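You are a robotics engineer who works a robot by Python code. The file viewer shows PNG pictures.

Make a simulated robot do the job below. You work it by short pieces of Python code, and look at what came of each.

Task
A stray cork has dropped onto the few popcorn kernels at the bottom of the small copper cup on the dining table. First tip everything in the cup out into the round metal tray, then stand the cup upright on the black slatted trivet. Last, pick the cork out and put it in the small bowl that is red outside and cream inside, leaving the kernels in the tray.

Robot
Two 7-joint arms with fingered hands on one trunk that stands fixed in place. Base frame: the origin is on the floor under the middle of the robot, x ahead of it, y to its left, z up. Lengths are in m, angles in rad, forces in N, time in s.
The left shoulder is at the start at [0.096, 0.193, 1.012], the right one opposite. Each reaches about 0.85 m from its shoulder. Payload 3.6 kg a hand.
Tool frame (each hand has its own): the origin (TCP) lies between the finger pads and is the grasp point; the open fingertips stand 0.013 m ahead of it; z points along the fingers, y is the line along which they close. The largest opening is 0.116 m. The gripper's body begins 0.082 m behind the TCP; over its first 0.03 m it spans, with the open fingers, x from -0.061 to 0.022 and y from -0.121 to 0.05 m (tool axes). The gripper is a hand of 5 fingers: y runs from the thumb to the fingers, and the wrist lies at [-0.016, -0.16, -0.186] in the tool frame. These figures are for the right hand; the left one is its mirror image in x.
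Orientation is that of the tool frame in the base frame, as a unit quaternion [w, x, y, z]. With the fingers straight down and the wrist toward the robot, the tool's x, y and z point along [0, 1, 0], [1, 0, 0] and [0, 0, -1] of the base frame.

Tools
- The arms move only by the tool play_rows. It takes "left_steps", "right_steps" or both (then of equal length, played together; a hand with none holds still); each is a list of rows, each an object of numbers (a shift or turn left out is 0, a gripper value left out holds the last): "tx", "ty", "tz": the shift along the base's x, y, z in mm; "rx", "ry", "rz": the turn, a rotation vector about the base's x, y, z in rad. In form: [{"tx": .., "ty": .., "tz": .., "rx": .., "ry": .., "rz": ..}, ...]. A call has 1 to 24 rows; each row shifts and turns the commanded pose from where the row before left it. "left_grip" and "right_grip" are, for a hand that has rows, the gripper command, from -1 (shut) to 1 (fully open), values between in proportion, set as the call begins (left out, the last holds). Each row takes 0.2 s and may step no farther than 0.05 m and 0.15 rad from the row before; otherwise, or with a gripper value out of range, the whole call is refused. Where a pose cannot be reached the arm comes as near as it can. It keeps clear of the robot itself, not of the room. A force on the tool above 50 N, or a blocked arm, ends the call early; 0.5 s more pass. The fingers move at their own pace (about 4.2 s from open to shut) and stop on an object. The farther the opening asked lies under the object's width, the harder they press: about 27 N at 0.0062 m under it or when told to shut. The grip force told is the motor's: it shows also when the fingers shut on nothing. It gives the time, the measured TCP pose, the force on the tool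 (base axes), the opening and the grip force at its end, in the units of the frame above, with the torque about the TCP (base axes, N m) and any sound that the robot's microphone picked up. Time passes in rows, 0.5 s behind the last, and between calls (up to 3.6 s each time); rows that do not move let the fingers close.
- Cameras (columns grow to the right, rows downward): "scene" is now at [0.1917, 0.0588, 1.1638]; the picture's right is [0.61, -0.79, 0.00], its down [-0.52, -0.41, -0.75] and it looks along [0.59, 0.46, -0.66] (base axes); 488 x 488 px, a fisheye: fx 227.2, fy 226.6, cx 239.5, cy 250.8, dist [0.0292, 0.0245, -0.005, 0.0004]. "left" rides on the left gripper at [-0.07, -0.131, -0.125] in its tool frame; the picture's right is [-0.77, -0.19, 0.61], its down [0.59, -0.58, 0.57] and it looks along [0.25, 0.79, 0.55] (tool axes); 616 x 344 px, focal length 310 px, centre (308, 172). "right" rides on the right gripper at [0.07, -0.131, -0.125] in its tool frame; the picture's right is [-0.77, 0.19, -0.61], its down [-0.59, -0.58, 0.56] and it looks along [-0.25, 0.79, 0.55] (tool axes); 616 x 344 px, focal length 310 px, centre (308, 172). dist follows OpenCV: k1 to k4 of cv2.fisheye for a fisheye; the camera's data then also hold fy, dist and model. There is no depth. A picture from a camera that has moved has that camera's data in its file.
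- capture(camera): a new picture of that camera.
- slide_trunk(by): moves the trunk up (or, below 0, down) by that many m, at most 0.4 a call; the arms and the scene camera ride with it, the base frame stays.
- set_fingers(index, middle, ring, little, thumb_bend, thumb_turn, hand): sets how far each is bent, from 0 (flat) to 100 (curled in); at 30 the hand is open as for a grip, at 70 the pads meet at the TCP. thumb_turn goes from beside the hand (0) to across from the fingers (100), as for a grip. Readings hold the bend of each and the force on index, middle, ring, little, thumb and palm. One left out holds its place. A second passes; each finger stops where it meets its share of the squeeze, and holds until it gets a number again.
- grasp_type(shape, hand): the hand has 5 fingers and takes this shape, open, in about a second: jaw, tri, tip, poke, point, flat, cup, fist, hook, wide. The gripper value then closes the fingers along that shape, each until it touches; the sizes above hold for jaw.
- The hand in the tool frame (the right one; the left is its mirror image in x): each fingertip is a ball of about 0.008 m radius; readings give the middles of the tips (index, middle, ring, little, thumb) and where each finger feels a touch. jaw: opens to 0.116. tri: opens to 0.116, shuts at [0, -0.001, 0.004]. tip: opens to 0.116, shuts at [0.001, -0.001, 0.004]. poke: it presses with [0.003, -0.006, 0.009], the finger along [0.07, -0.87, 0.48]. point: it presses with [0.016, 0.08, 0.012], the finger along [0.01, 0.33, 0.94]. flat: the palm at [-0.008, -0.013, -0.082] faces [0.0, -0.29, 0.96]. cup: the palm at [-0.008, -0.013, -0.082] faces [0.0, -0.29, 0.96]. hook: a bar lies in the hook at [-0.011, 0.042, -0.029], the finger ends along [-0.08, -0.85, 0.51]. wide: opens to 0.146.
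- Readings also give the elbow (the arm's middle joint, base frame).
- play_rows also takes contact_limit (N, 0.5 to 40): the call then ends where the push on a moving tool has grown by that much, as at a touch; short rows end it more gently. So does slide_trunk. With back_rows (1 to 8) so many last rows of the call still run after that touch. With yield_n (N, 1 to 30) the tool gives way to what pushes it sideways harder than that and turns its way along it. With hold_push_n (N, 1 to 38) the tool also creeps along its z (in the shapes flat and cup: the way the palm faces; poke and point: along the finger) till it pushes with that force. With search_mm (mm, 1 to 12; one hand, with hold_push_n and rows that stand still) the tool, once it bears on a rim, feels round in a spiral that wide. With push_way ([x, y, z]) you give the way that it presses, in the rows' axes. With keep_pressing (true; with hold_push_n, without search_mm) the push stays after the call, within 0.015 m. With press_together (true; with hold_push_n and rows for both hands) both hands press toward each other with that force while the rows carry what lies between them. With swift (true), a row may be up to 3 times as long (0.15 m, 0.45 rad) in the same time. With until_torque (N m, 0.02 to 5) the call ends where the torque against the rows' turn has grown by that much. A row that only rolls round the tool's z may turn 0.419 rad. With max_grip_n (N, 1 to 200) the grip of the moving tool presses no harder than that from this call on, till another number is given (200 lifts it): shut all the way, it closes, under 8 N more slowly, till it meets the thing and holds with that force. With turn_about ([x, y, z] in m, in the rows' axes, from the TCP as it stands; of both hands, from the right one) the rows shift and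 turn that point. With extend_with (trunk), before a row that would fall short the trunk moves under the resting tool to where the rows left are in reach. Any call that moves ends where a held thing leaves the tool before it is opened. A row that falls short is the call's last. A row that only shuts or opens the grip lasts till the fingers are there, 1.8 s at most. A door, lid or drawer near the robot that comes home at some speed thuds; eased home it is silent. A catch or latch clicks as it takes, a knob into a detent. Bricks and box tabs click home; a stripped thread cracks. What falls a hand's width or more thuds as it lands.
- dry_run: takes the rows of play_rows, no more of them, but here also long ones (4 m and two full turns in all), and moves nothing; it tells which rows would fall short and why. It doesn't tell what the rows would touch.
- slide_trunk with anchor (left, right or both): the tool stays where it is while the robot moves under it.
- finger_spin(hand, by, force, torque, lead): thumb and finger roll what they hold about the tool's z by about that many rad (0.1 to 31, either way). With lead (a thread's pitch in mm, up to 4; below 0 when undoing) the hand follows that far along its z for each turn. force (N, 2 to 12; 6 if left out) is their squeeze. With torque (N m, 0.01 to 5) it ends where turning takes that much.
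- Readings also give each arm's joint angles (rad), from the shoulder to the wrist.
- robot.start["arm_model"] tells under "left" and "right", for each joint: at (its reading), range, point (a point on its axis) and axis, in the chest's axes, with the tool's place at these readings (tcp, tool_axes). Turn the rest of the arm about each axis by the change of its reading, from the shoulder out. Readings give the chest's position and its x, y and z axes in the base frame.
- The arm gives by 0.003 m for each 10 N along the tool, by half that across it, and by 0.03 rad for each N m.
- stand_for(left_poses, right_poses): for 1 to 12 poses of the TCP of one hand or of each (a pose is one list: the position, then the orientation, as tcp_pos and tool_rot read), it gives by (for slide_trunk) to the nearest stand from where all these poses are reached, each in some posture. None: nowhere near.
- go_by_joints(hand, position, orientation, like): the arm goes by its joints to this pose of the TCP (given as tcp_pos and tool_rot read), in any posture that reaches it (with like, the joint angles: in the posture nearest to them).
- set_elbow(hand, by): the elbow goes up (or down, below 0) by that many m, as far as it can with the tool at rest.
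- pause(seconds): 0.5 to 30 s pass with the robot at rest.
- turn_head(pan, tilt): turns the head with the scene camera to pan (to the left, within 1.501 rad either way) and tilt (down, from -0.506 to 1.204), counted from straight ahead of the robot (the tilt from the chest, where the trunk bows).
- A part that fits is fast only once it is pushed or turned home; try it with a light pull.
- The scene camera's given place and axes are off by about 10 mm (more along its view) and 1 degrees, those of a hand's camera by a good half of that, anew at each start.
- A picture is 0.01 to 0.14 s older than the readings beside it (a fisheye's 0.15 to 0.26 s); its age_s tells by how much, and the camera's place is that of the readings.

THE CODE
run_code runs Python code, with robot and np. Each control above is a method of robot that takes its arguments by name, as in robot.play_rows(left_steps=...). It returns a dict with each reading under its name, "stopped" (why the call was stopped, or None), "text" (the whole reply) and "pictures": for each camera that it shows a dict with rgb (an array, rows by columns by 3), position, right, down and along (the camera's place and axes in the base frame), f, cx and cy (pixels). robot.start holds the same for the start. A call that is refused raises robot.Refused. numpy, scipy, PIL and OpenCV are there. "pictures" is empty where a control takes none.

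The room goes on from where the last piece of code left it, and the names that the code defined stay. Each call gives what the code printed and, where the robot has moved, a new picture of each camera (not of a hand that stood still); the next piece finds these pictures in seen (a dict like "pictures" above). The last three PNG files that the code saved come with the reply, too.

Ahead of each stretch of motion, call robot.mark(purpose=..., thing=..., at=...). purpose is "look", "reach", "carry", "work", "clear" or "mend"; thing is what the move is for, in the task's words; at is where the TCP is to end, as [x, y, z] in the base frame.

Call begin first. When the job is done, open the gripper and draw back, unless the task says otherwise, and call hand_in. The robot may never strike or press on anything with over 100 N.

Request:
begin()

```text
The code runs in /workdir/runs/start0.
t: 0.0
left_tcp_pos: [0.349, 0.487, 1.1626]
left_tool_rot: [0.001, 0.707, 0.707, 0.0]
left_wrist_force: [0.4, 0.1, -0.7]
left_wrist_torque: [-0.01, -0.03, -0.03]
left_gripper_width: 0.116
left_finger_force: 0.1
left_shape: jaw
left_bend: [30.0, 30.0, 30.0, 30.0, 30.0, 98.0]
left_finger forces: [0.1, 0.1, 0.0, 0.0, 0.0, 0.0]
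left_fingertips: [[-0.0094, 0.0662, 0.0045], [0.0102, 0.0657, 0.0046], [0.0285, 0.0654, -0.0004], [0.0433, 0.0671, -0.0193], [0.0, -0.0673, 0.0038]]
left_joint angles: [-0.113, 1.676, 1.655, 1.559, 1.639, -2.011, 0.103]
left_elbow: [0.1065, 0.4973, 1.0757]
right_tcp_pos: [0.5956, 0.0891, 1.1689]
right_tool_rot: [-0.001, 0.707, 0.707, 0.0]
right_wrist_force: [-0.3, -0.2, 0.1]
right_wrist_torque: [0.0, -0.02, -0.01]
right_gripper_width: 0.1159
right_finger_force: 0.1
right_shape: jaw
right_bend: [30.0, 30.0, 30.0, 30.0, 30.0, 98.0]
right_finger forces: [0.1, 0.1, 0.1, 0.0, 0.0, 0.0]
right_fingertips: [[0.0091, 0.0651, 0.0047], [-0.0106, 0.0667, 0.0042], [-0.0278, 0.0661, 0.0001], [-0.0436, 0.0662, -0.0193], [-0.0005, -0.0665, 0.0038]]
right_joint angles: [2.206, 0.435, -0.679, 1.285, 0.88, -1.997, 1.018]
right_elbow: [0.4028, -0.1487, 1.1695]
trunk travel left (down, up): [-0.208, 0.554]
chest position: [0.0793, 0.0, 1.0164]
chest axes: [[0.9649, -0.0001, -0.2626], [0.0, 1.0, -0.0004], [0.2626, 0.0004, 0.9649]]
head pan, tilt: [0.658, 0.724]
at 0 s; pictures: scene, right, left
```

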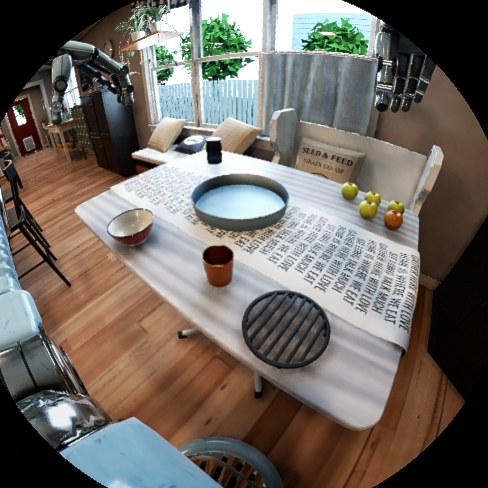

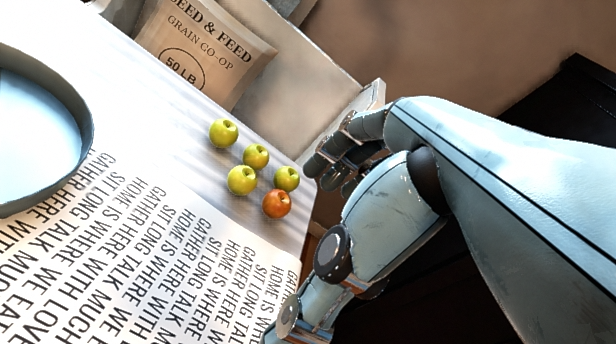

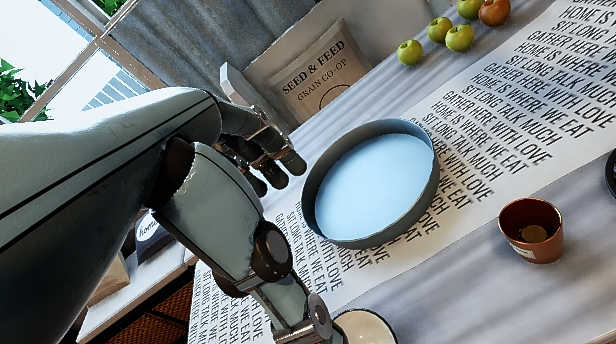

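```python
import numpy as np, cv2, json
from PIL import Image
S=robot.start
print(S.keys())
for k,p in S['pictures'].items():
    print(k,{a:(b if a!='rgb' else b.shape) for a,b in p.items()})
print(S['arm_model'])
def big(p,name,s=3,box=None):
    im=Image.fromarray(p['rgb'])
    if box: im=im.crop(box)
    im.resize((im.width*s,im.height*s),Image.BICUBIC).save(name)
big(S['pictures']['scene'],'a.png',4,(80,130,430,400))
big(S['pictures']['left'],'b.png',3)
big(S['pictures']['right'],'c.png',2)
```

```text
dict_keys(['stopped', 'text', 't', 'left_tcp_pos', 'left_tool_rot', 'left_wrist_force', 'left_wrist_torque', 'left_gripper_width', 'left_finger_force', 'left_shape', 'left_bend', 'left_finger forces', 'left_fingertips', 'left_joint angles', 'left_elbow', 'right_tcp_pos', 'right_tool_rot', 'right_wrist_force', 'right_wrist_torque', 'right_gripper_width', 'right_finger_force', 'right_shape', 'right_bend', 'right_finger forces', 'right_fingertips', 'right_joint angles', 'right_elbow', 'trunk travel left (down, up)', 'chest position', 'chest axes', 'head pan, tilt', 'pictures', 'arm_model'])
scene {'position': array([0.1917, 0.0588, 1.1638]), 'right': array([ 6.111e-01, -7.916e-01,  1.000e-04]), 'down': array([-0.5244, -0.405 , -0.749 ]), 'along': array([ 0.5929,  0.4576, -0.6626]), 'f': 227.2, 'cx': 239.5, 'cy': 250.8, 'fy': 226.6, 'dist': array([ 0.0292,  0.0245, -0.005 ,  0.0004]), 'model': 'fisheye', 'age_s': 0.231, 'rgb': (488, 488, 3)}
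right {'position': array([0.4626, 0.1609, 1.2943]), 'right': array([ 0.1874, -0.7688,  0.6115]), 'down': array([-0.5767, -0.59  , -0.5651]), 'along': array([ 0.7953, -0.2468, -0.5539]), 'f': 309.7, 'cx': 308.0, 'cy': 172.0, 'age_s': 0.026, 'rgb': (344, 616, 3)}
left {'position': array([0.2172, 0.4165, 1.2898]), 'right': array([-0.1863, -0.7691, -0.6114]), 'down': array([-0.5765,  0.5895, -0.5658]), 'along': array([ 0.7956,  0.247 , -0.5532]), 'f': 309.7, 'cx': 308.0, 'cy': 172.0, 'age_s': 0.032, 'rgb': (344, 616, 3)}
{'left': {'at': [-0.11292, 1.67482, 1.6551, 1.55893, 1.63817, -2.0101, 0.1021], 'range': [[-1.15192, 2.96706], [-0.40143, 2.56563], [-2.56563, 2.56563], [0.03491, 2.51327], [-2.86234, 2.86234], [-2.00713, 2.00713], [-3.00197, 3.00197]], 'point': [[0.0196, 0.1241, 0.0001], [0.0173, 0.1921, 0.0003], [0.0153, 0.2852, 0.0101], [0.0112, 0.4993, 0.0621], [0.0129, 0.5197, 0.1566], [0.018, 0.5015, 0.3515], [0.0671, 0.5016, 0.3268]], 'axis': [[0.0002, -0.9552, -0.2959], [0.9937, 0.0335, -0.1074], [0.0221, -0.9942, -0.1054], [0.9994, 0.0247, -0.0238], [-0.026, 0.093, -0.9953], [-0.0449, -0.9948, -0.0918], [-0.8928, -0.0012, 0.4505]], 'slides': [False, False, False, False, False, False, False], 'tcp': [0.2215, 0.4856, 0.2138], 'tool_axes': [[-0.001, 1.0, 0.0008], [0.9649, 0.0007, 0.2626], [0.2626, 0.001, -0.9649]]}, 'right': {'at': [2.20645, 0.43441, -0.67876, 1.28526, 0.87982, -1.99718, 1.0184], 'range': [[-1.15192, 2.96706], [-0.40143, 2.56563], [-2.56563, 2.56563], [0.03491, 2.51327], [-2.86234, 2.86234], [-2.00713, 2.00713], [-3.00197, 3.00197]], 'point': [[0.0196, -0.125, 0.0], [0.0358, -0.1836, 0.0306], [0.1104, -0.1793, 0.0869], [0.273, -0.1462, 0.2319], [0.2843, -0.08, 0.3015], [0.2541, 0.0717, 0.4215], [0.3032, 0.0717, 0.3967]], 'axis': [[0.0, -0.9555, 0.2951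], [0.594, -0.2374, -0.7686], [0.7972, 0.0457, 0.602], [-0.4569, -0.6062, 0.651], [-0.1542, 0.7748, 0.6132], [0.384, -0.5248, 0.7597], [0.8926, 0.0005, -0.4508]], 'slides': [False, False, False, False, False, False, False], 'tcp': [0.4575, 0.088, 0.2837], 'tool_axes': [[-0.0005, 1.0, 0.0003], [0.965, 0.0004, 0.2623], [0.2623, 0.0004, -0.965]]}}
at 0 s; pictures: a.png, b.png, c.png
```

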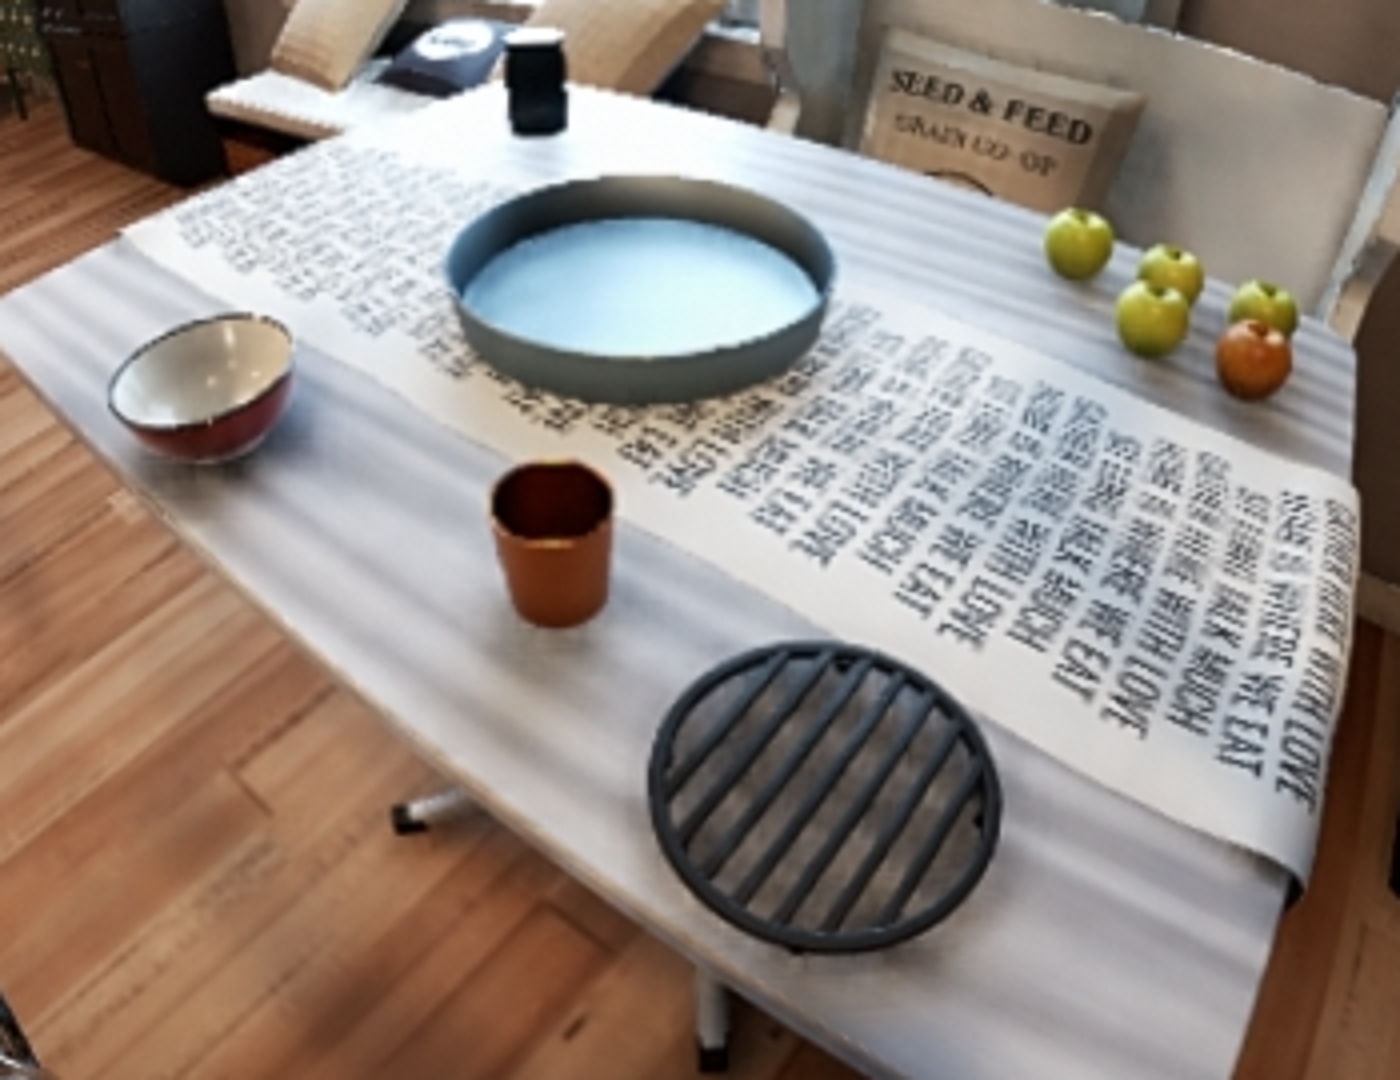

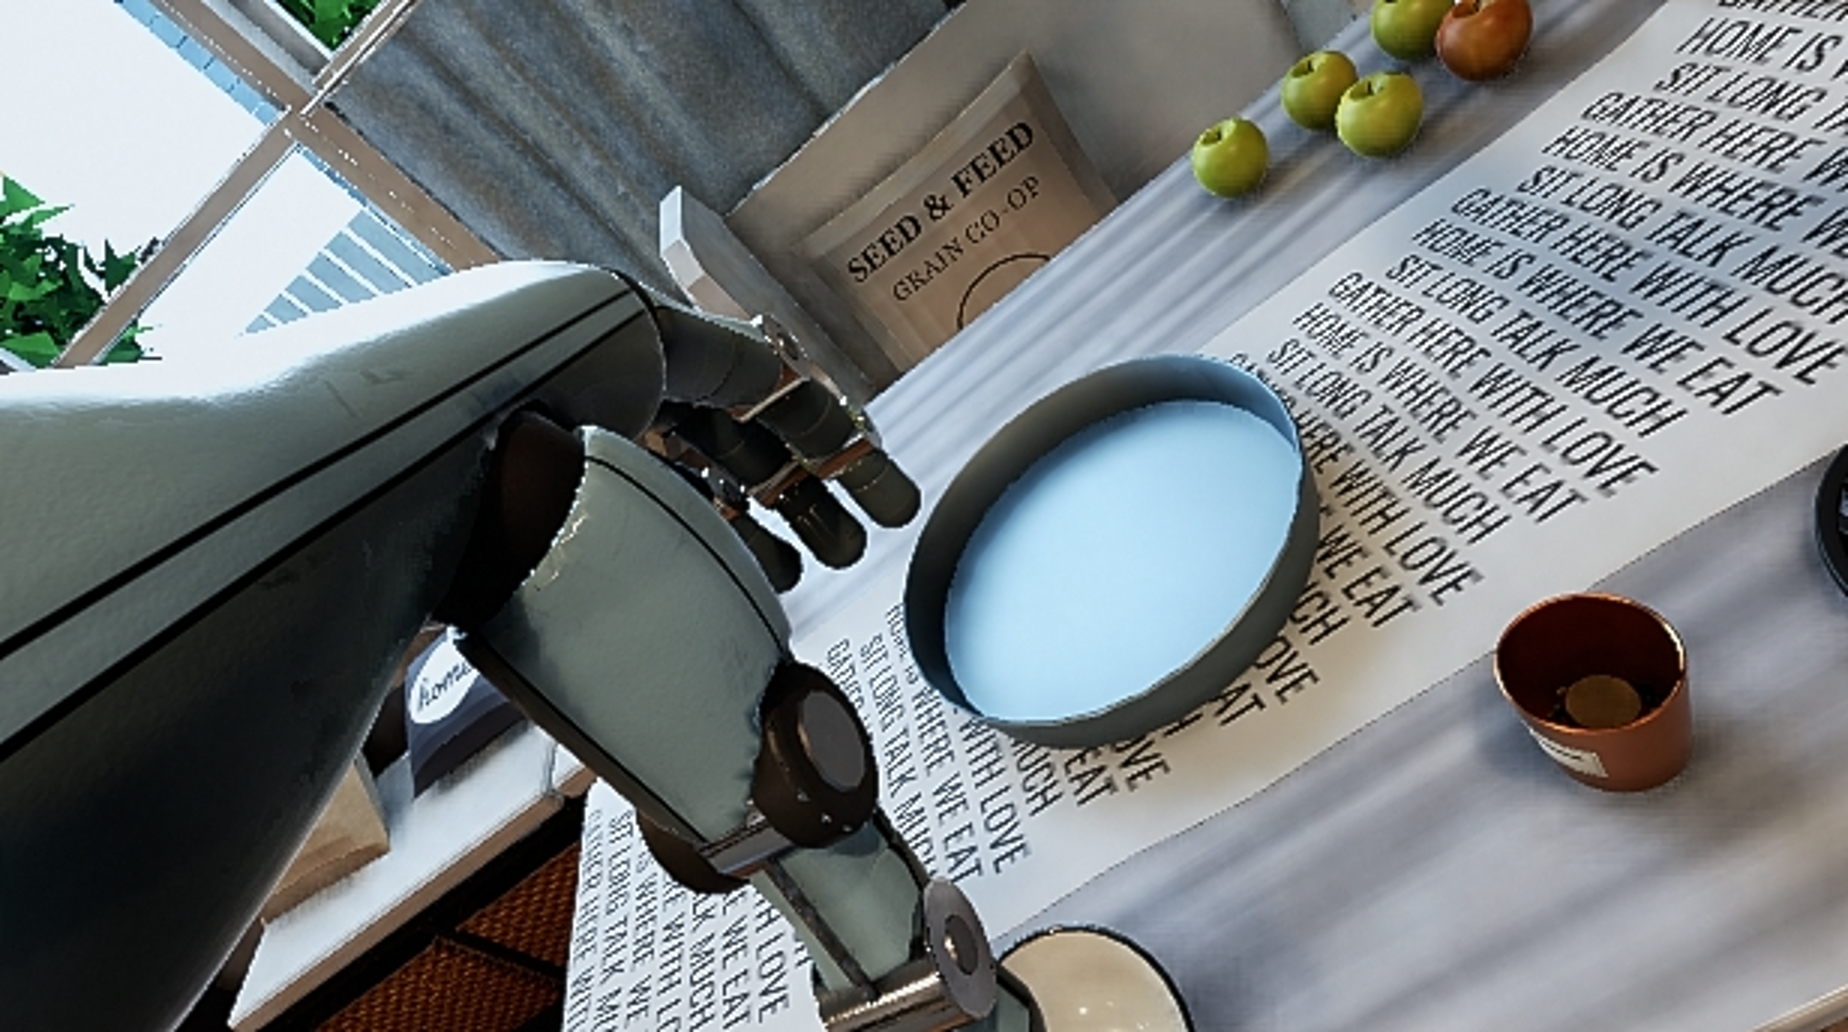

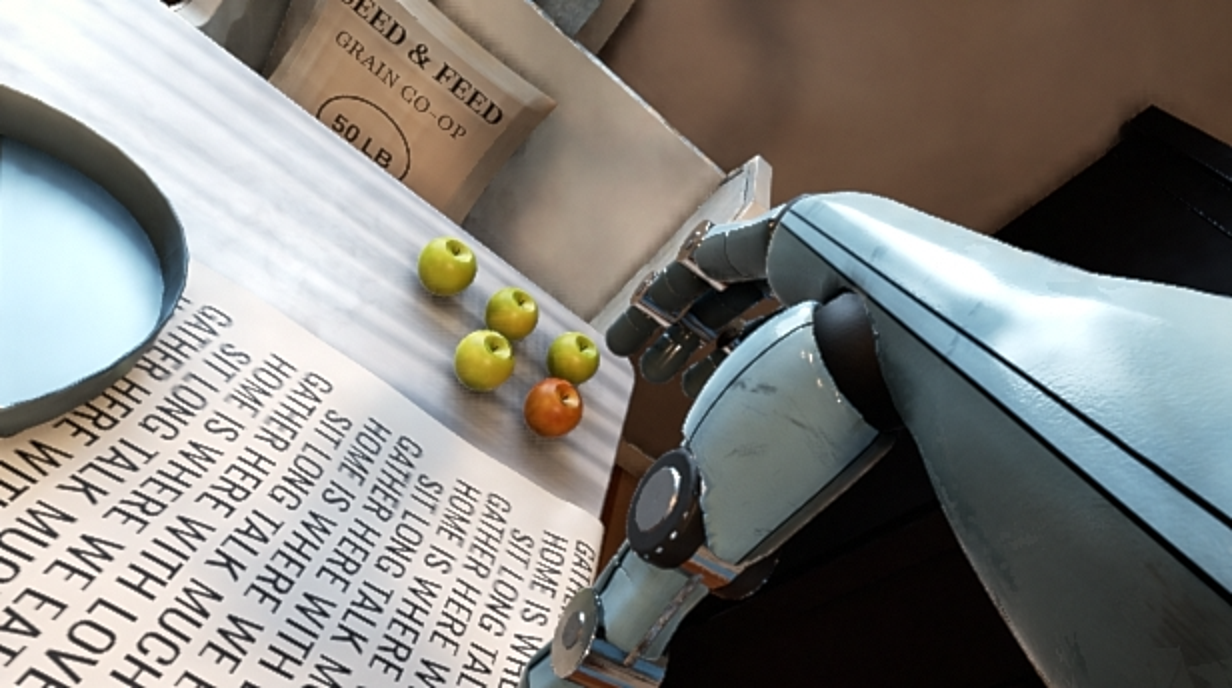

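```python
from scipy.spatial.transform import Rotation as Rot
from scipy.optimize import least_squares
def ray(p,u,v):
    if p.get('model')=='fisheye':
        x=(u-p['cx'])/p['f']; y=(v-p['cy'])/p['fy']; td=np.hypot(x,y); th=td; k=p['dist']
        for _ in range(20):
            th=td/(1+k[0]*th**2+k[1]*th**4+k[2]*th**6+k[3]*th**8)
        d=np.array([x/td*np.sin(th),y/td*np.sin(th),np.cos(th)])
    else:
        d=np.array([(u-p['cx'])/p['f'],(v-p['cy'])/p['f'],1]);d/=np.linalg.norm(d)
    return d[0]*np.array(p['right'])+d[1]*np.array(p['down'])+d[2]*np.array(p['along'])
def proj(p,X):
    X=np.atleast_2d(X)-p['position']
    x=X@p['right'];y=X@p['down'];z=X@p['along']
    if p.get('model')=='fisheye':
        r=np.hypot(x,y);th=np.arctan2(r,z);k=p['dist']
        td=th*(1+k[0]*th**2+k[1]*th**4+k[2]*th**6+k[3]*th**8)
        return np.c_[p['cx']+p['f']*td*x/r,p['cy']+p['fy']*td*y/r]
    return np.c_[p['cx']+p['f']*x/z,p['cy']+p['f']*y/z]
def onz(p,u,v,z):
    d=ray(p,u,v);return p['position']+d*(z-p['position'][2])/d[2]
def tri(obs):
    A=np.zeros((3,3));b=np.zeros(3)
    for p,u,v in obs:
        d=ray(p,u,v);M=np.eye(3)-np.outer(d,d);A+=M;b+=M@p['position']
    X=np.linalg.solve(A,b)
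    return X,[np.linalg.norm(np.cross(X-p['position'],ray(p,u,v))) for p,u,v in obs]
def avg(cam,n=6):
    ps=[robot.capture(camera=cam)['pictures'][cam] for _ in range(n)]
    p=dict(ps[-1]);p['rgb']=np.mean([q['rgb'].astype(float) for q in ps],0).round().astype(np.uint8);return p
P0={c:avg(c) for c in ['scene','left','right']}
sc,le,ri=P0['scene'],P0['left'],P0['right']
def zoom(p,name,box,s=8,gam=1.0,marks=None,grid=10):
    im=(255*(p['rgb']/255.)**gam).astype(np.uint8)
    x0,y0,x1,y1=box
    im=cv2.resize(np.ascontiguousarray(im[y0:y1,x0:x1]),None,fx=s,fy=s,interpolation=cv2.INTER_CUBIC)
    if grid:
        for x in range((x0//grid+1)*grid,x1,grid):
            X=int((x-x0+.5)*s);cv2.line(im,(X,0),(X,8),(255,255,0),1);cv2.putText(im,str(x),(X-12,20),0,.4,(255,0,0),1)
        for y in range((y0//grid+1)*grid,y1,grid):
            Y=int((y-y0+.5)*s);cv2.line(im,(0,Y),(8,Y),(255,255,0),1);cv2.putText(im,str(y),(10,Y+4),0,.4,(255,0,0),1)
    if marks is not None:
        for u,v in marks:
            if np.isfinite(u) and abs(u)<5000 and abs(v)<5000: cv2.circle(im,(int((u-x0+.5)*s),int((v-y0+.5)*s)),1,(0,255,0),-1)
    Image.fromarray(im).save(name)
zoom(sc,'a.png',(190,230,250,300),14,.8)
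zoom(le,'b.png',(485,185,580,275),11,.6)
# apples
for a in [((349.5,190.5),(410,52),(223.5,133)),((368,209.5),(459.5,37.5),(242,180)),((393,219),(494.5,11.5),(276.5,203))]:
    print(tri([(sc,*a[0]),(le,*a[1]),(ri,*a[2])]))
print(robot.capture(camera='scene')['text'])
```

```text
(array([1.11675878, 0.19257579, 0.78113649]), [np.float64(0.000838574628302468), np.float64(0.005761287893847603), np.float64(0.005887847951569789)])
(array([1.01919235, 0.08930064, 0.77529312]), [np.float64(0.0006331514099496994), np.float64(0.004960831875257189), np.float64(0.004904493532540882)])
(array([ 1.02001862, -0.01273621,  0.7759904 ]), [np.float64(0.0021845951383582113), np.float64(0.002535314669794857), np.float64(0.0034990396532985153)])
taken
at 0 s; pictures: a.png, b.png
```

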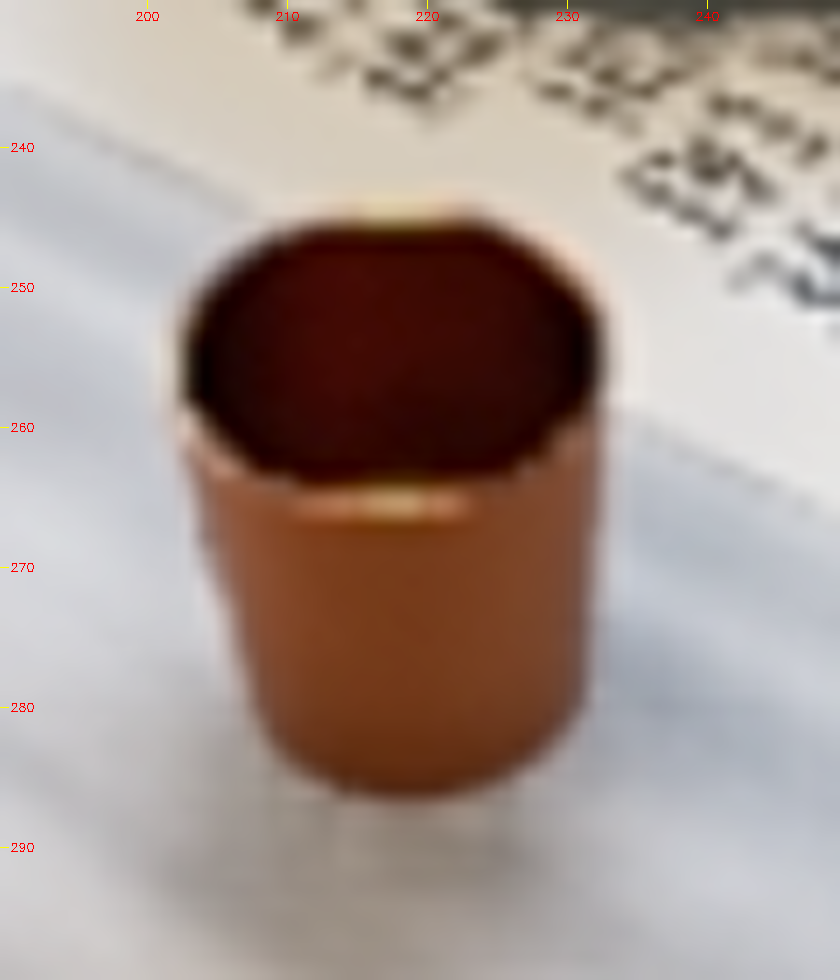

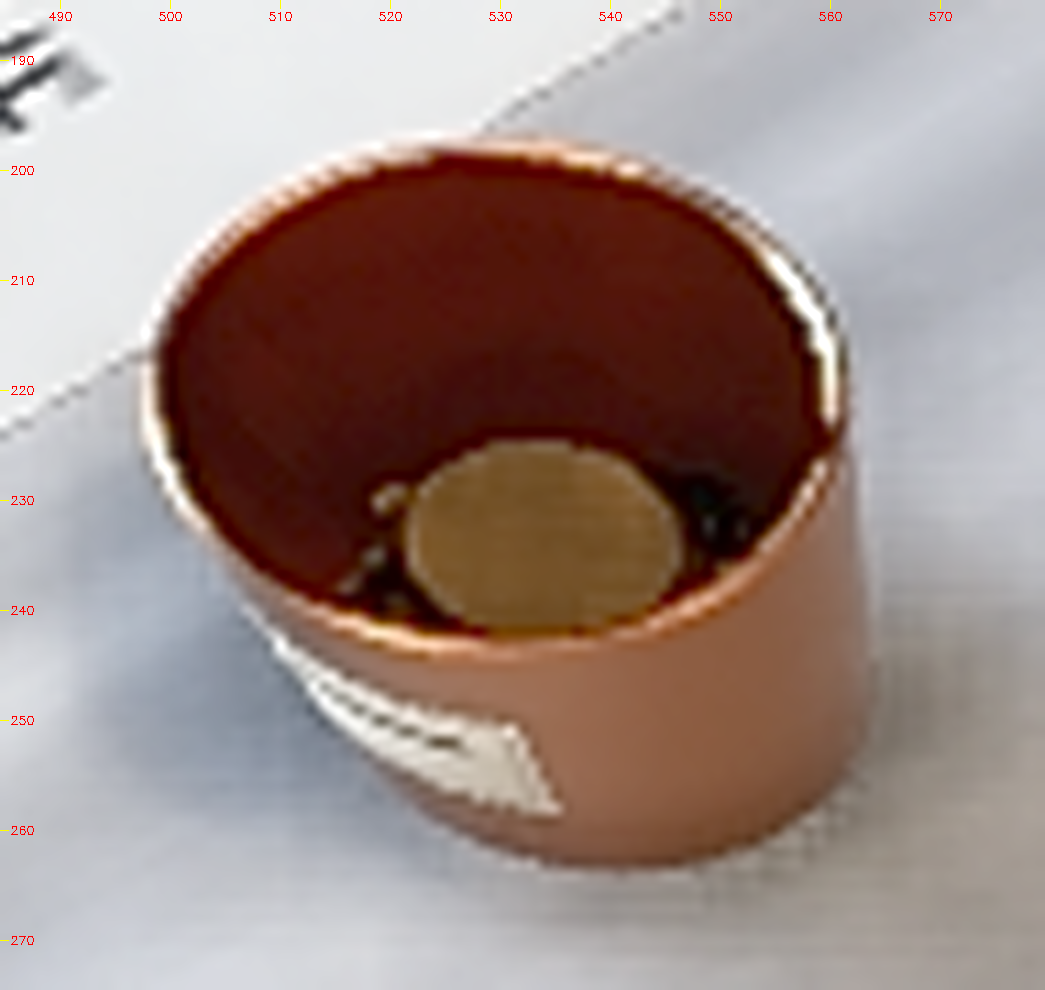

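```python
def circ(c,r,n=360):
    t=np.linspace(0,2*np.pi,n,endpoint=False);return np.c_[c[0]+r*np.cos(t),c[1]+r*np.sin(t),np.full(n,c[2])]
def cres(p,pts,c,r):
    # signed residual in px approx
    uv=proj(p,circ(c,r,1440));out=[]
    for q in pts:
        d=np.linalg.norm(uv-q,axis=1).min()
        X=onz(p,q[0],q[1],c[2]);out.append(d*np.sign(np.linalg.norm(X[:2]-c[:2])-r))
    return out
def fitc(obs,x0,z=None):
    def f(x):
        zz=x[2] if z is None else z
        r=[]
        for p,pts in obs:
            for q in pts:
                X=onz(p,q[0],q[1],zz);r.append((np.linalg.norm(X[:2]-x[:2])-x[3])*1000)
        if z is not None: r.append((x[2]-z)*1000)
        return r
    s=least_squares(f,x0);return s.x.round(4),np.round(s.fun,1)
cup_rim_s=[(201.8,255),(233.2,254.5),(217.5,244.3),(217.5,265.8),(206,263),(229.5,262.2),(206.3,247.3),(228.5,247)]
cup_rim_l=[(497.3,220),(561.7,220),(529,196.8),(530,244.5),(506,236),(552,238.5),(508,203),(552,203.5)]
print(fitc([(sc,cup_rim_s),(le,cup_rim_l)],[.5,.3,.83,.035]))
cup_b_s=[(207.5,280),(211,284.5),(218.5,286.5),(226,284.7),(231,280)]
cup_b_l=[(522,258),(530,262),(541,263.6),(552,261.5),(560,256),(563.5,249)]
print(fitc([(sc,cup_b_s),(le,cup_b_l)],[.5,.3,.75,.03]))
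zoom(sc,'a.png',(180,160,300,245),10,.8)
zoom(le,'b.png',(290,105,450,260),7,.8)
zoom(sc,'c.png',(230,280,340,380),10,.6)
```

```text
(array([0.4637, 0.3265, 0.8202, 0.037 ]), array([ 2.6, -5.2, -3.6,  2. ,  3.7, -0.1,  1.7, -6.5,  3.1, -1.6,  5. ,
       -3.7, -1.4, -3.4,  5.2,  2.3]))
(array([0.4631, 0.3286, 0.7393, 0.0284]), array([ 4.8,  4.1,  2. ,  0.2, -0.1,  0.9, -1.7, -3.8, -4. , -2.4, -0.1]))
at 0 s; pictures: a.png, b.png, c.png
```

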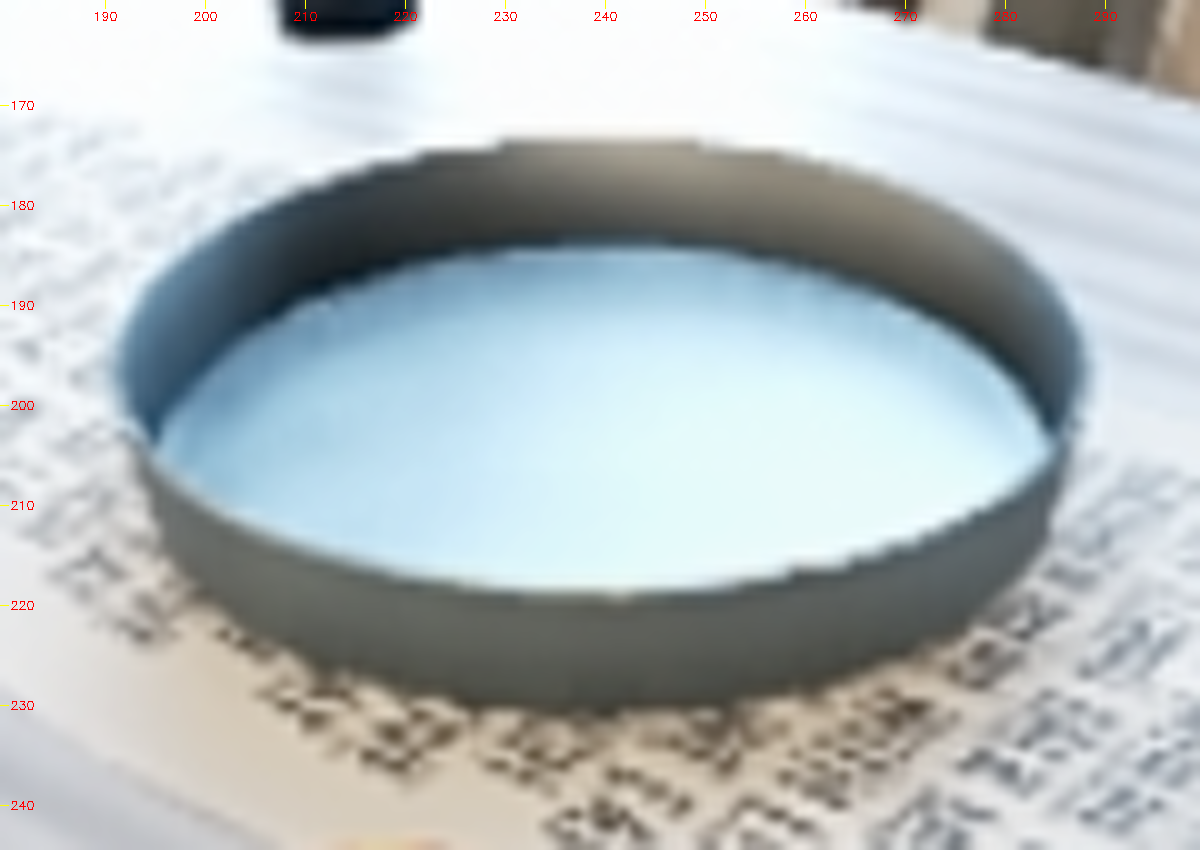

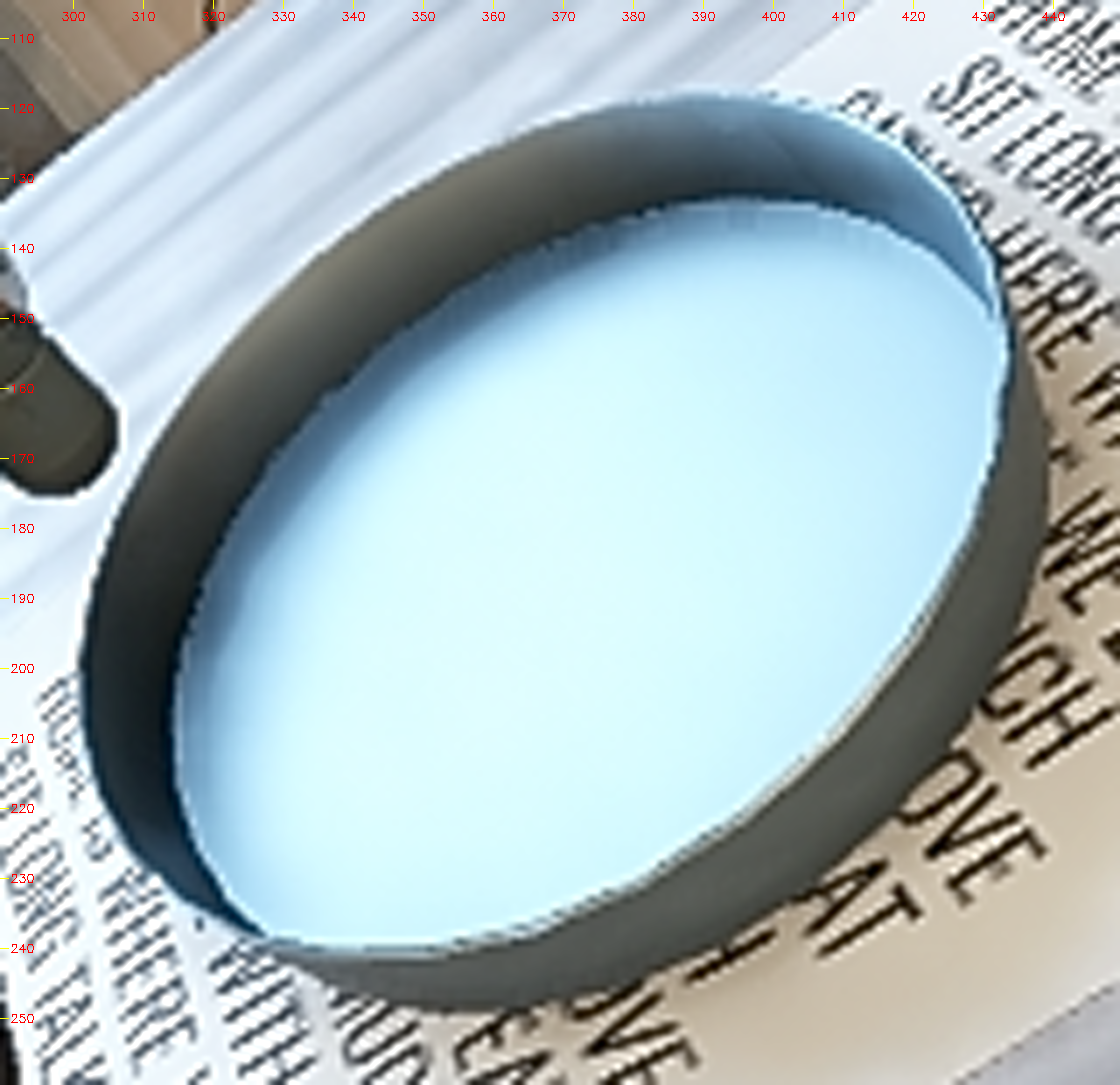

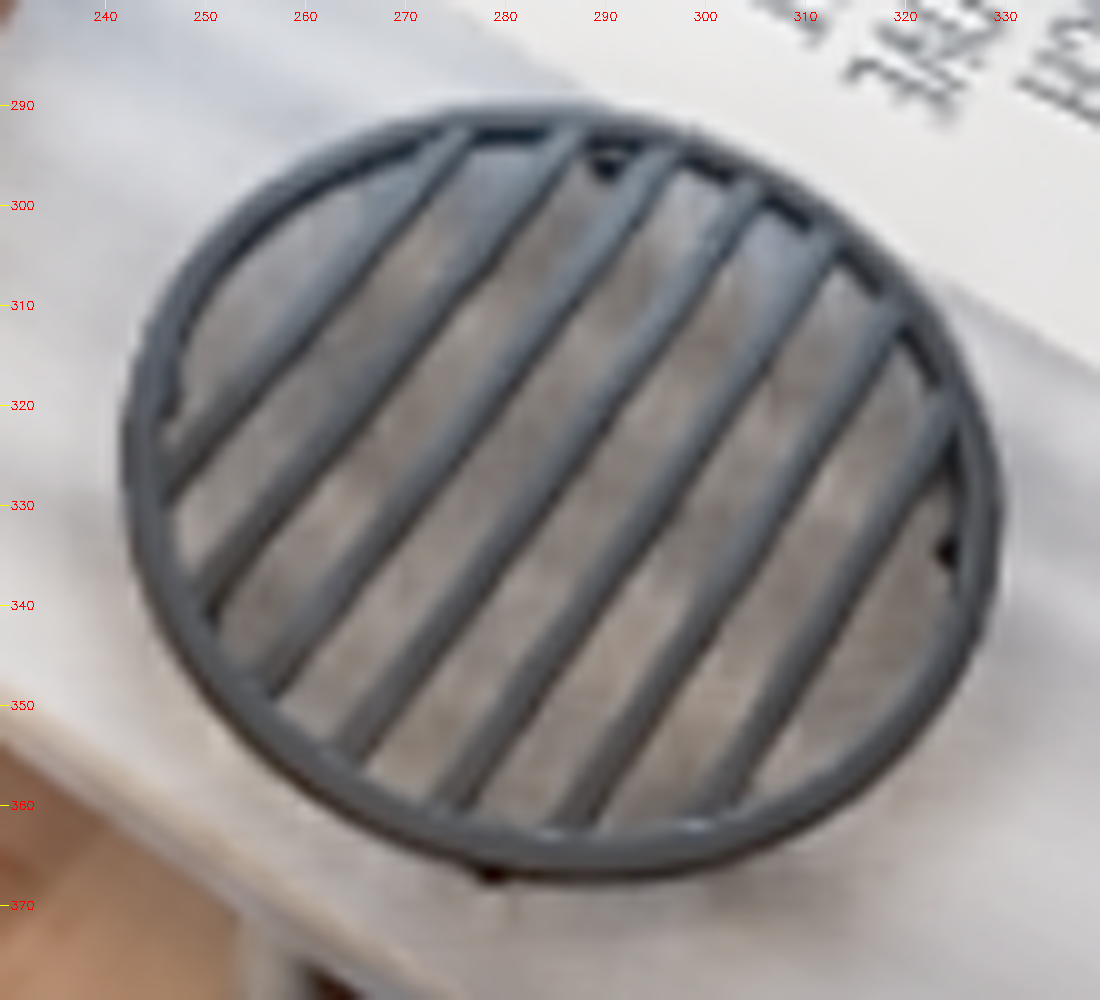

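```python
zoom(sc,'a.png',(95,195,165,260),14,.7)
zoom(ri,'b.png',(0,30,120,230),5,.8)
zoom(le,'c.png',(320,295,420,344),10,.8)
```

```text
at 0 s; pictures: a.png, b.png, c.png
```

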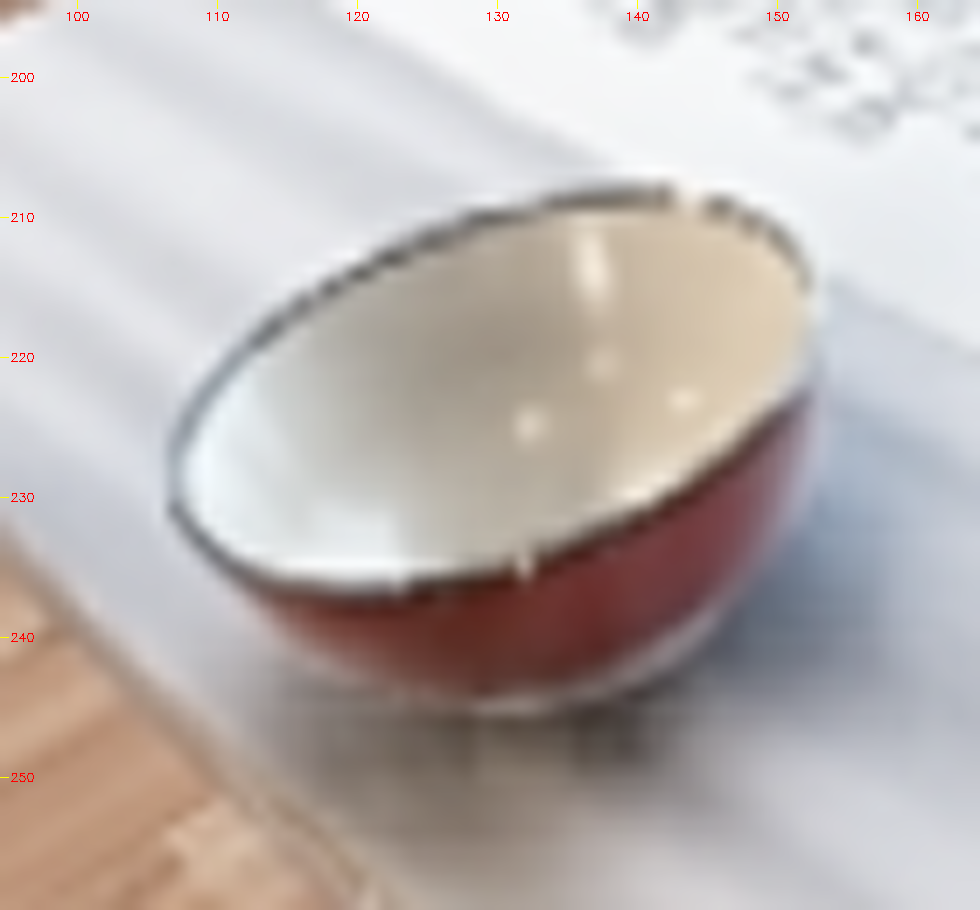

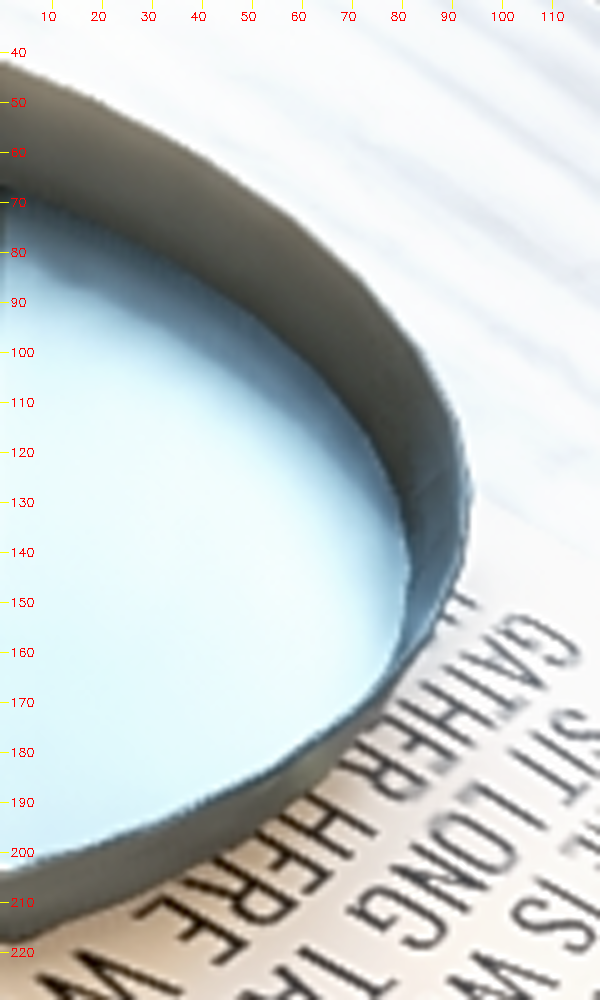

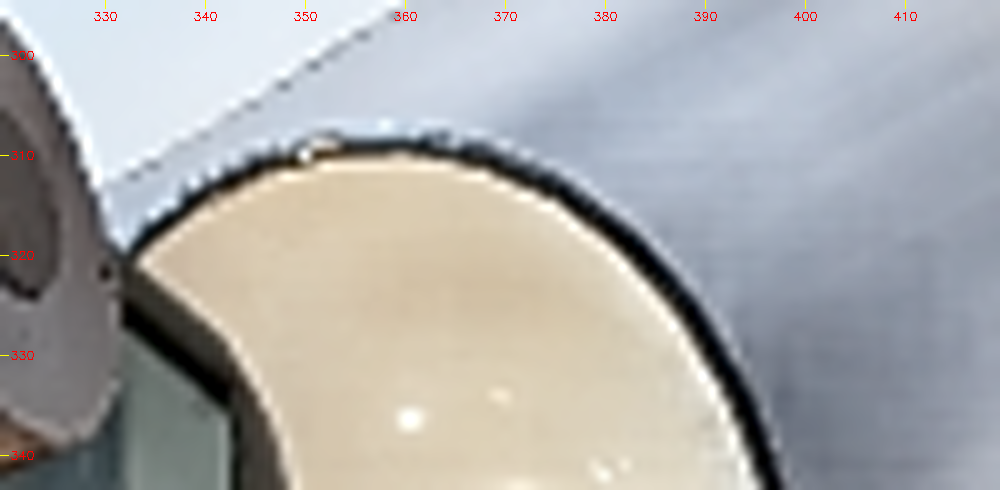

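```python
def corr(p,e):
    B=np.c_[p['right'],p['down'],p['along']]
    q=dict(p);q['position']=np.array(p['position'])+B@e[:3];B2=B@Rot.from_rotvec(e[3:]).as_matrix()
    q['right'],q['down'],q['along']=B2.T;return q
tray_rim_s=[(191,196),(196,186.5),(210,178.5),(225,174.5),(240,173.3),(258,175),(275,180),(285,188),(288,196),(285,205),(275,212),(260,216.7),(240,219.3),(220,217.5),(203,211.5),(194,204)]
tray_rim_l=[(301,200),(305,179),(315,162),(332,143),(350,131),(370,121.5),(390,118),(410,121),(425,130),(432.5,143),(434,157),(430,178),(420,198),(400,219.5),(380,232),(360,239.5),(342,241.3),(325,238),(310,229),(303,215)]
tray_rim_r=[(1,42),(20,50),(40,61),(58,73),(73,87),(85,101),(93,122),(93,138),(88,153),(77,170),(58,183),(38,192),(15,200.5)]
tray_fl_s=[(196,202),(203,194),(215,187.5),(228,184.5),(241,183.7),(256,185),(270,189.5),(280,196.5)]
tray_fl_l=[(321,232),(315.5,219),(314.5,205),(318,187),(328,169),(345,153),(365,140),(385,133.7),(402,133),(418,137.5),(428,145)]
tray_fl_r=[(5,68),(25,77),(45,89),(62,103),(74,118),(81,138),(80.5,153)]
tray_b_s=[(200,219),(210,225),(225,229),(240,230.5),(258,229),(273,224),(282,216)]
tray_b_l=[(340,246.5),(358,249.5),(378,246),(400,235),(420,217),(433,196),(439,175)]
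bowl_s=[(106.5,228),(110,221),(118,214.5),(128,210),(140,208),(148,210),(152.5,215),(151.5,223),(145,229),(135,234),(122,237),(112,235.5)]
bowl_l=[(334,318),(342,312),(357,309),(370,311),(381,316.5),(389,325),(394,334),(397,342)]
triv_s=[(241.7,325),(245,310),(255,298),(268,291.5),(283,289.5),(298,292.5),(312,299.5),(323,311),(329.5,330),(326,345),(316,357),(303,364),(288,366),(270,362.5),(256,353),(245,339)]
apples=[((349.5,190.5),(410,52),(223.5,133)),((368,209.5),(459.5,37.5),(242,180)),((393,219),(494.5,11.5),(276.5,203))]
def cr(p,pts,c,r):
    out=[]
    for q in pts:
        X=onz(p,q[0],q[1],c[2]);d=X[:2]-c[:2];n=np.linalg.norm(d);d/=n
        Y=np.array([*(c[:2]+r*d),c[2]]);T=np.array([-d[1],d[0],0])
        a,b=proj(p,[Y,Y+T*1e-3]);t=(b-a)/np.linalg.norm(b-a);e=np.array(q)-a
        out.append(e[0]*t[1]-e[1]*t[0])
    return out
def F(x):
    s,l,r=corr(sc,x[:6]),corr(le,x[6:12]),corr(ri,x[12:18])
    zt=x[18];cx,cy,ch,r1,r0=x[19:24];tx,ty,th,tr,tr0=x[24:29];bx,by,bz,br=x[29:33]
    R=list(x[:6]/np.array([.006,.006,.01,.01,.01,.01]))+list(x[6:18]/np.tile([.0035,.0035,.005,.006,.006,.006],2))
    A=np.array;e=[]
    e+=cr(s,cup_rim_s,A([cx,cy,zt+ch]),r1)+cr(l,cup_rim_l,A([cx,cy,zt+ch]),r1)+cr(s,cup_b_s,A([cx,cy,zt]),r0)+cr(l,cup_b_l,A([cx,cy,zt]),r0)
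    for p,a,b in[(s,tray_rim_s,tray_fl_s),(l,tray_rim_l,tray_fl_l),(r,tray_rim_r,tray_fl_r)]:
        e+=cr(p,a,A([tx,ty,zt+th]),tr)+cr(p,b,A([tx,ty,zt+.003]),tr0)
    e+=cr(s,tray_b_s,A([tx,ty,zt+.001]),tr0+.002)+cr(l,tray_b_l,A([tx,ty,zt+.001]),tr0+.002)
    e+=cr(s,bowl_s,A([bx,by,bz]),br)+cr(l,bowl_l,A([bx,by,bz]),br)
    for i,a in enumerate(apples):
        X=x[33+3*i:36+3*i]
        for p,q in zip((s,l,r),a): e+=list((proj(p,X)[0]-q)*.7)
    return np.r_[R,np.array(e)/.5]
x0=np.r_[np.zeros(18),.74,.464,.327,.08,.037,.028,.7,.45,.04,.15,.145,.4,.6,.8,.06,1.117,.19,.78,1.02,.09,.775,1.02,-.01,.776]
so=least_squares(F,x0,x_scale=.01);X0=so.x;sd=np.sqrt(np.diag(np.linalg.inv(so.jac.T@so.jac)))
np.set_printoptions(precision=4,suppress=True,linewidth=150)
print(X0[:18].reshape(3,6));print(X0[18:33]);print(sd[18:33]);print(np.std(so.fun))
scc=corr(sc,X0[:6]);lec=corr(le,X0[6:12])
for z in(.015,.02,.025):print(fitc([(scc,triv_s)],[.45,.1,.76,.09],X0[18]+z))
for q in [(75,210),(120,258),(230,349),(300,396),(360,430),(385,410),(405,340)]:print(onz(scc,*q,X0[18]))
for z in (.03,.04,.05):print([onz(lec,*q,X0[18]+z) for q in[(521,233),(546.5,234),(533.5,224.5),(533.7,233.7)]])
```

```text
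[[ 0.01   -0.0079 -0.007  -0.0127 -0.0081 -0.0008]
 [ 0.0009  0.0036  0.0026 -0.0027  0.0168 -0.0155]
 [-0.0001  0.0005 -0.0037  0.0009  0.0056  0.0048]]
[0.7506 0.4587 0.32   0.0761 0.0365 0.0309 0.7677 0.4983 0.0493 0.1732 0.1641 0.4094 0.64   0.8149 0.0753]
[0.0081 0.0039 0.0027 0.0019 0.0006 0.0007 0.0077 0.0045 0.0008 0.0025 0.0025 0.0039 0.0058 0.0072 0.0013]
0.8013815919463605
(array([0.4343, 0.1173, 0.7656, 0.0906]), array([ 0.3,  0.8,  0.9,  0.5,  0.1, -1.3, -0.8, -0.4,  1.1,  0.7,  0.2,  0.3, -0.2, -0.1, -1.5, -0.3,  0. ]))
(array([0.4314, 0.1165, 0.7706, 0.0895]), array([ 0.3,  0.7,  0.9,  0.5,  0.1, -1.3, -0.8, -0.4,  1.1,  0.7,  0.2,  0.3, -0.2, -0.1, -1.5, -0.3,  0. ]))
(array([0.4285, 0.1156, 0.7756, 0.0884]), array([ 0.3,  0.7,  0.8,  0.5,  0.1, -1.3, -0.8, -0.4,  1.1,  0.7,  0.2,  0.3, -0.2, -0.1, -1.5, -0.3,  0. ]))
[0.3319 1.0786 0.7506]
[0.3253 0.5976 0.7506]
[0.3275 0.1784 0.7506]
[0.3273 0.0183 0.7506]
[ 0.3279 -0.1093  0.7506]
[ 0.3843 -0.1403  0.7506]
[ 0.5565 -0.1385  0.7506]
[array([0.4707, 0.3308, 0.7806]), array([0.4516, 0.3069, 0.7806]), array([0.4726, 0.3095, 0.7806]), array([0.4607, 0.3188, 0.7806])]
[array([0.4657, 0.3325, 0.7906]), array([0.4469, 0.3091, 0.7906]), array([0.4676, 0.3117, 0.7906]), array([0.4559, 0.3208, 0.7906])]
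[array([0.4607, 0.3342, 0.8006]), array([0.4423, 0.3113, 0.8006]), array([0.4625, 0.3138, 0.8006]), array([0.4511, 0.3227, 0.8006])]
at 0 s; pictures: none, as the robot has not moved
```

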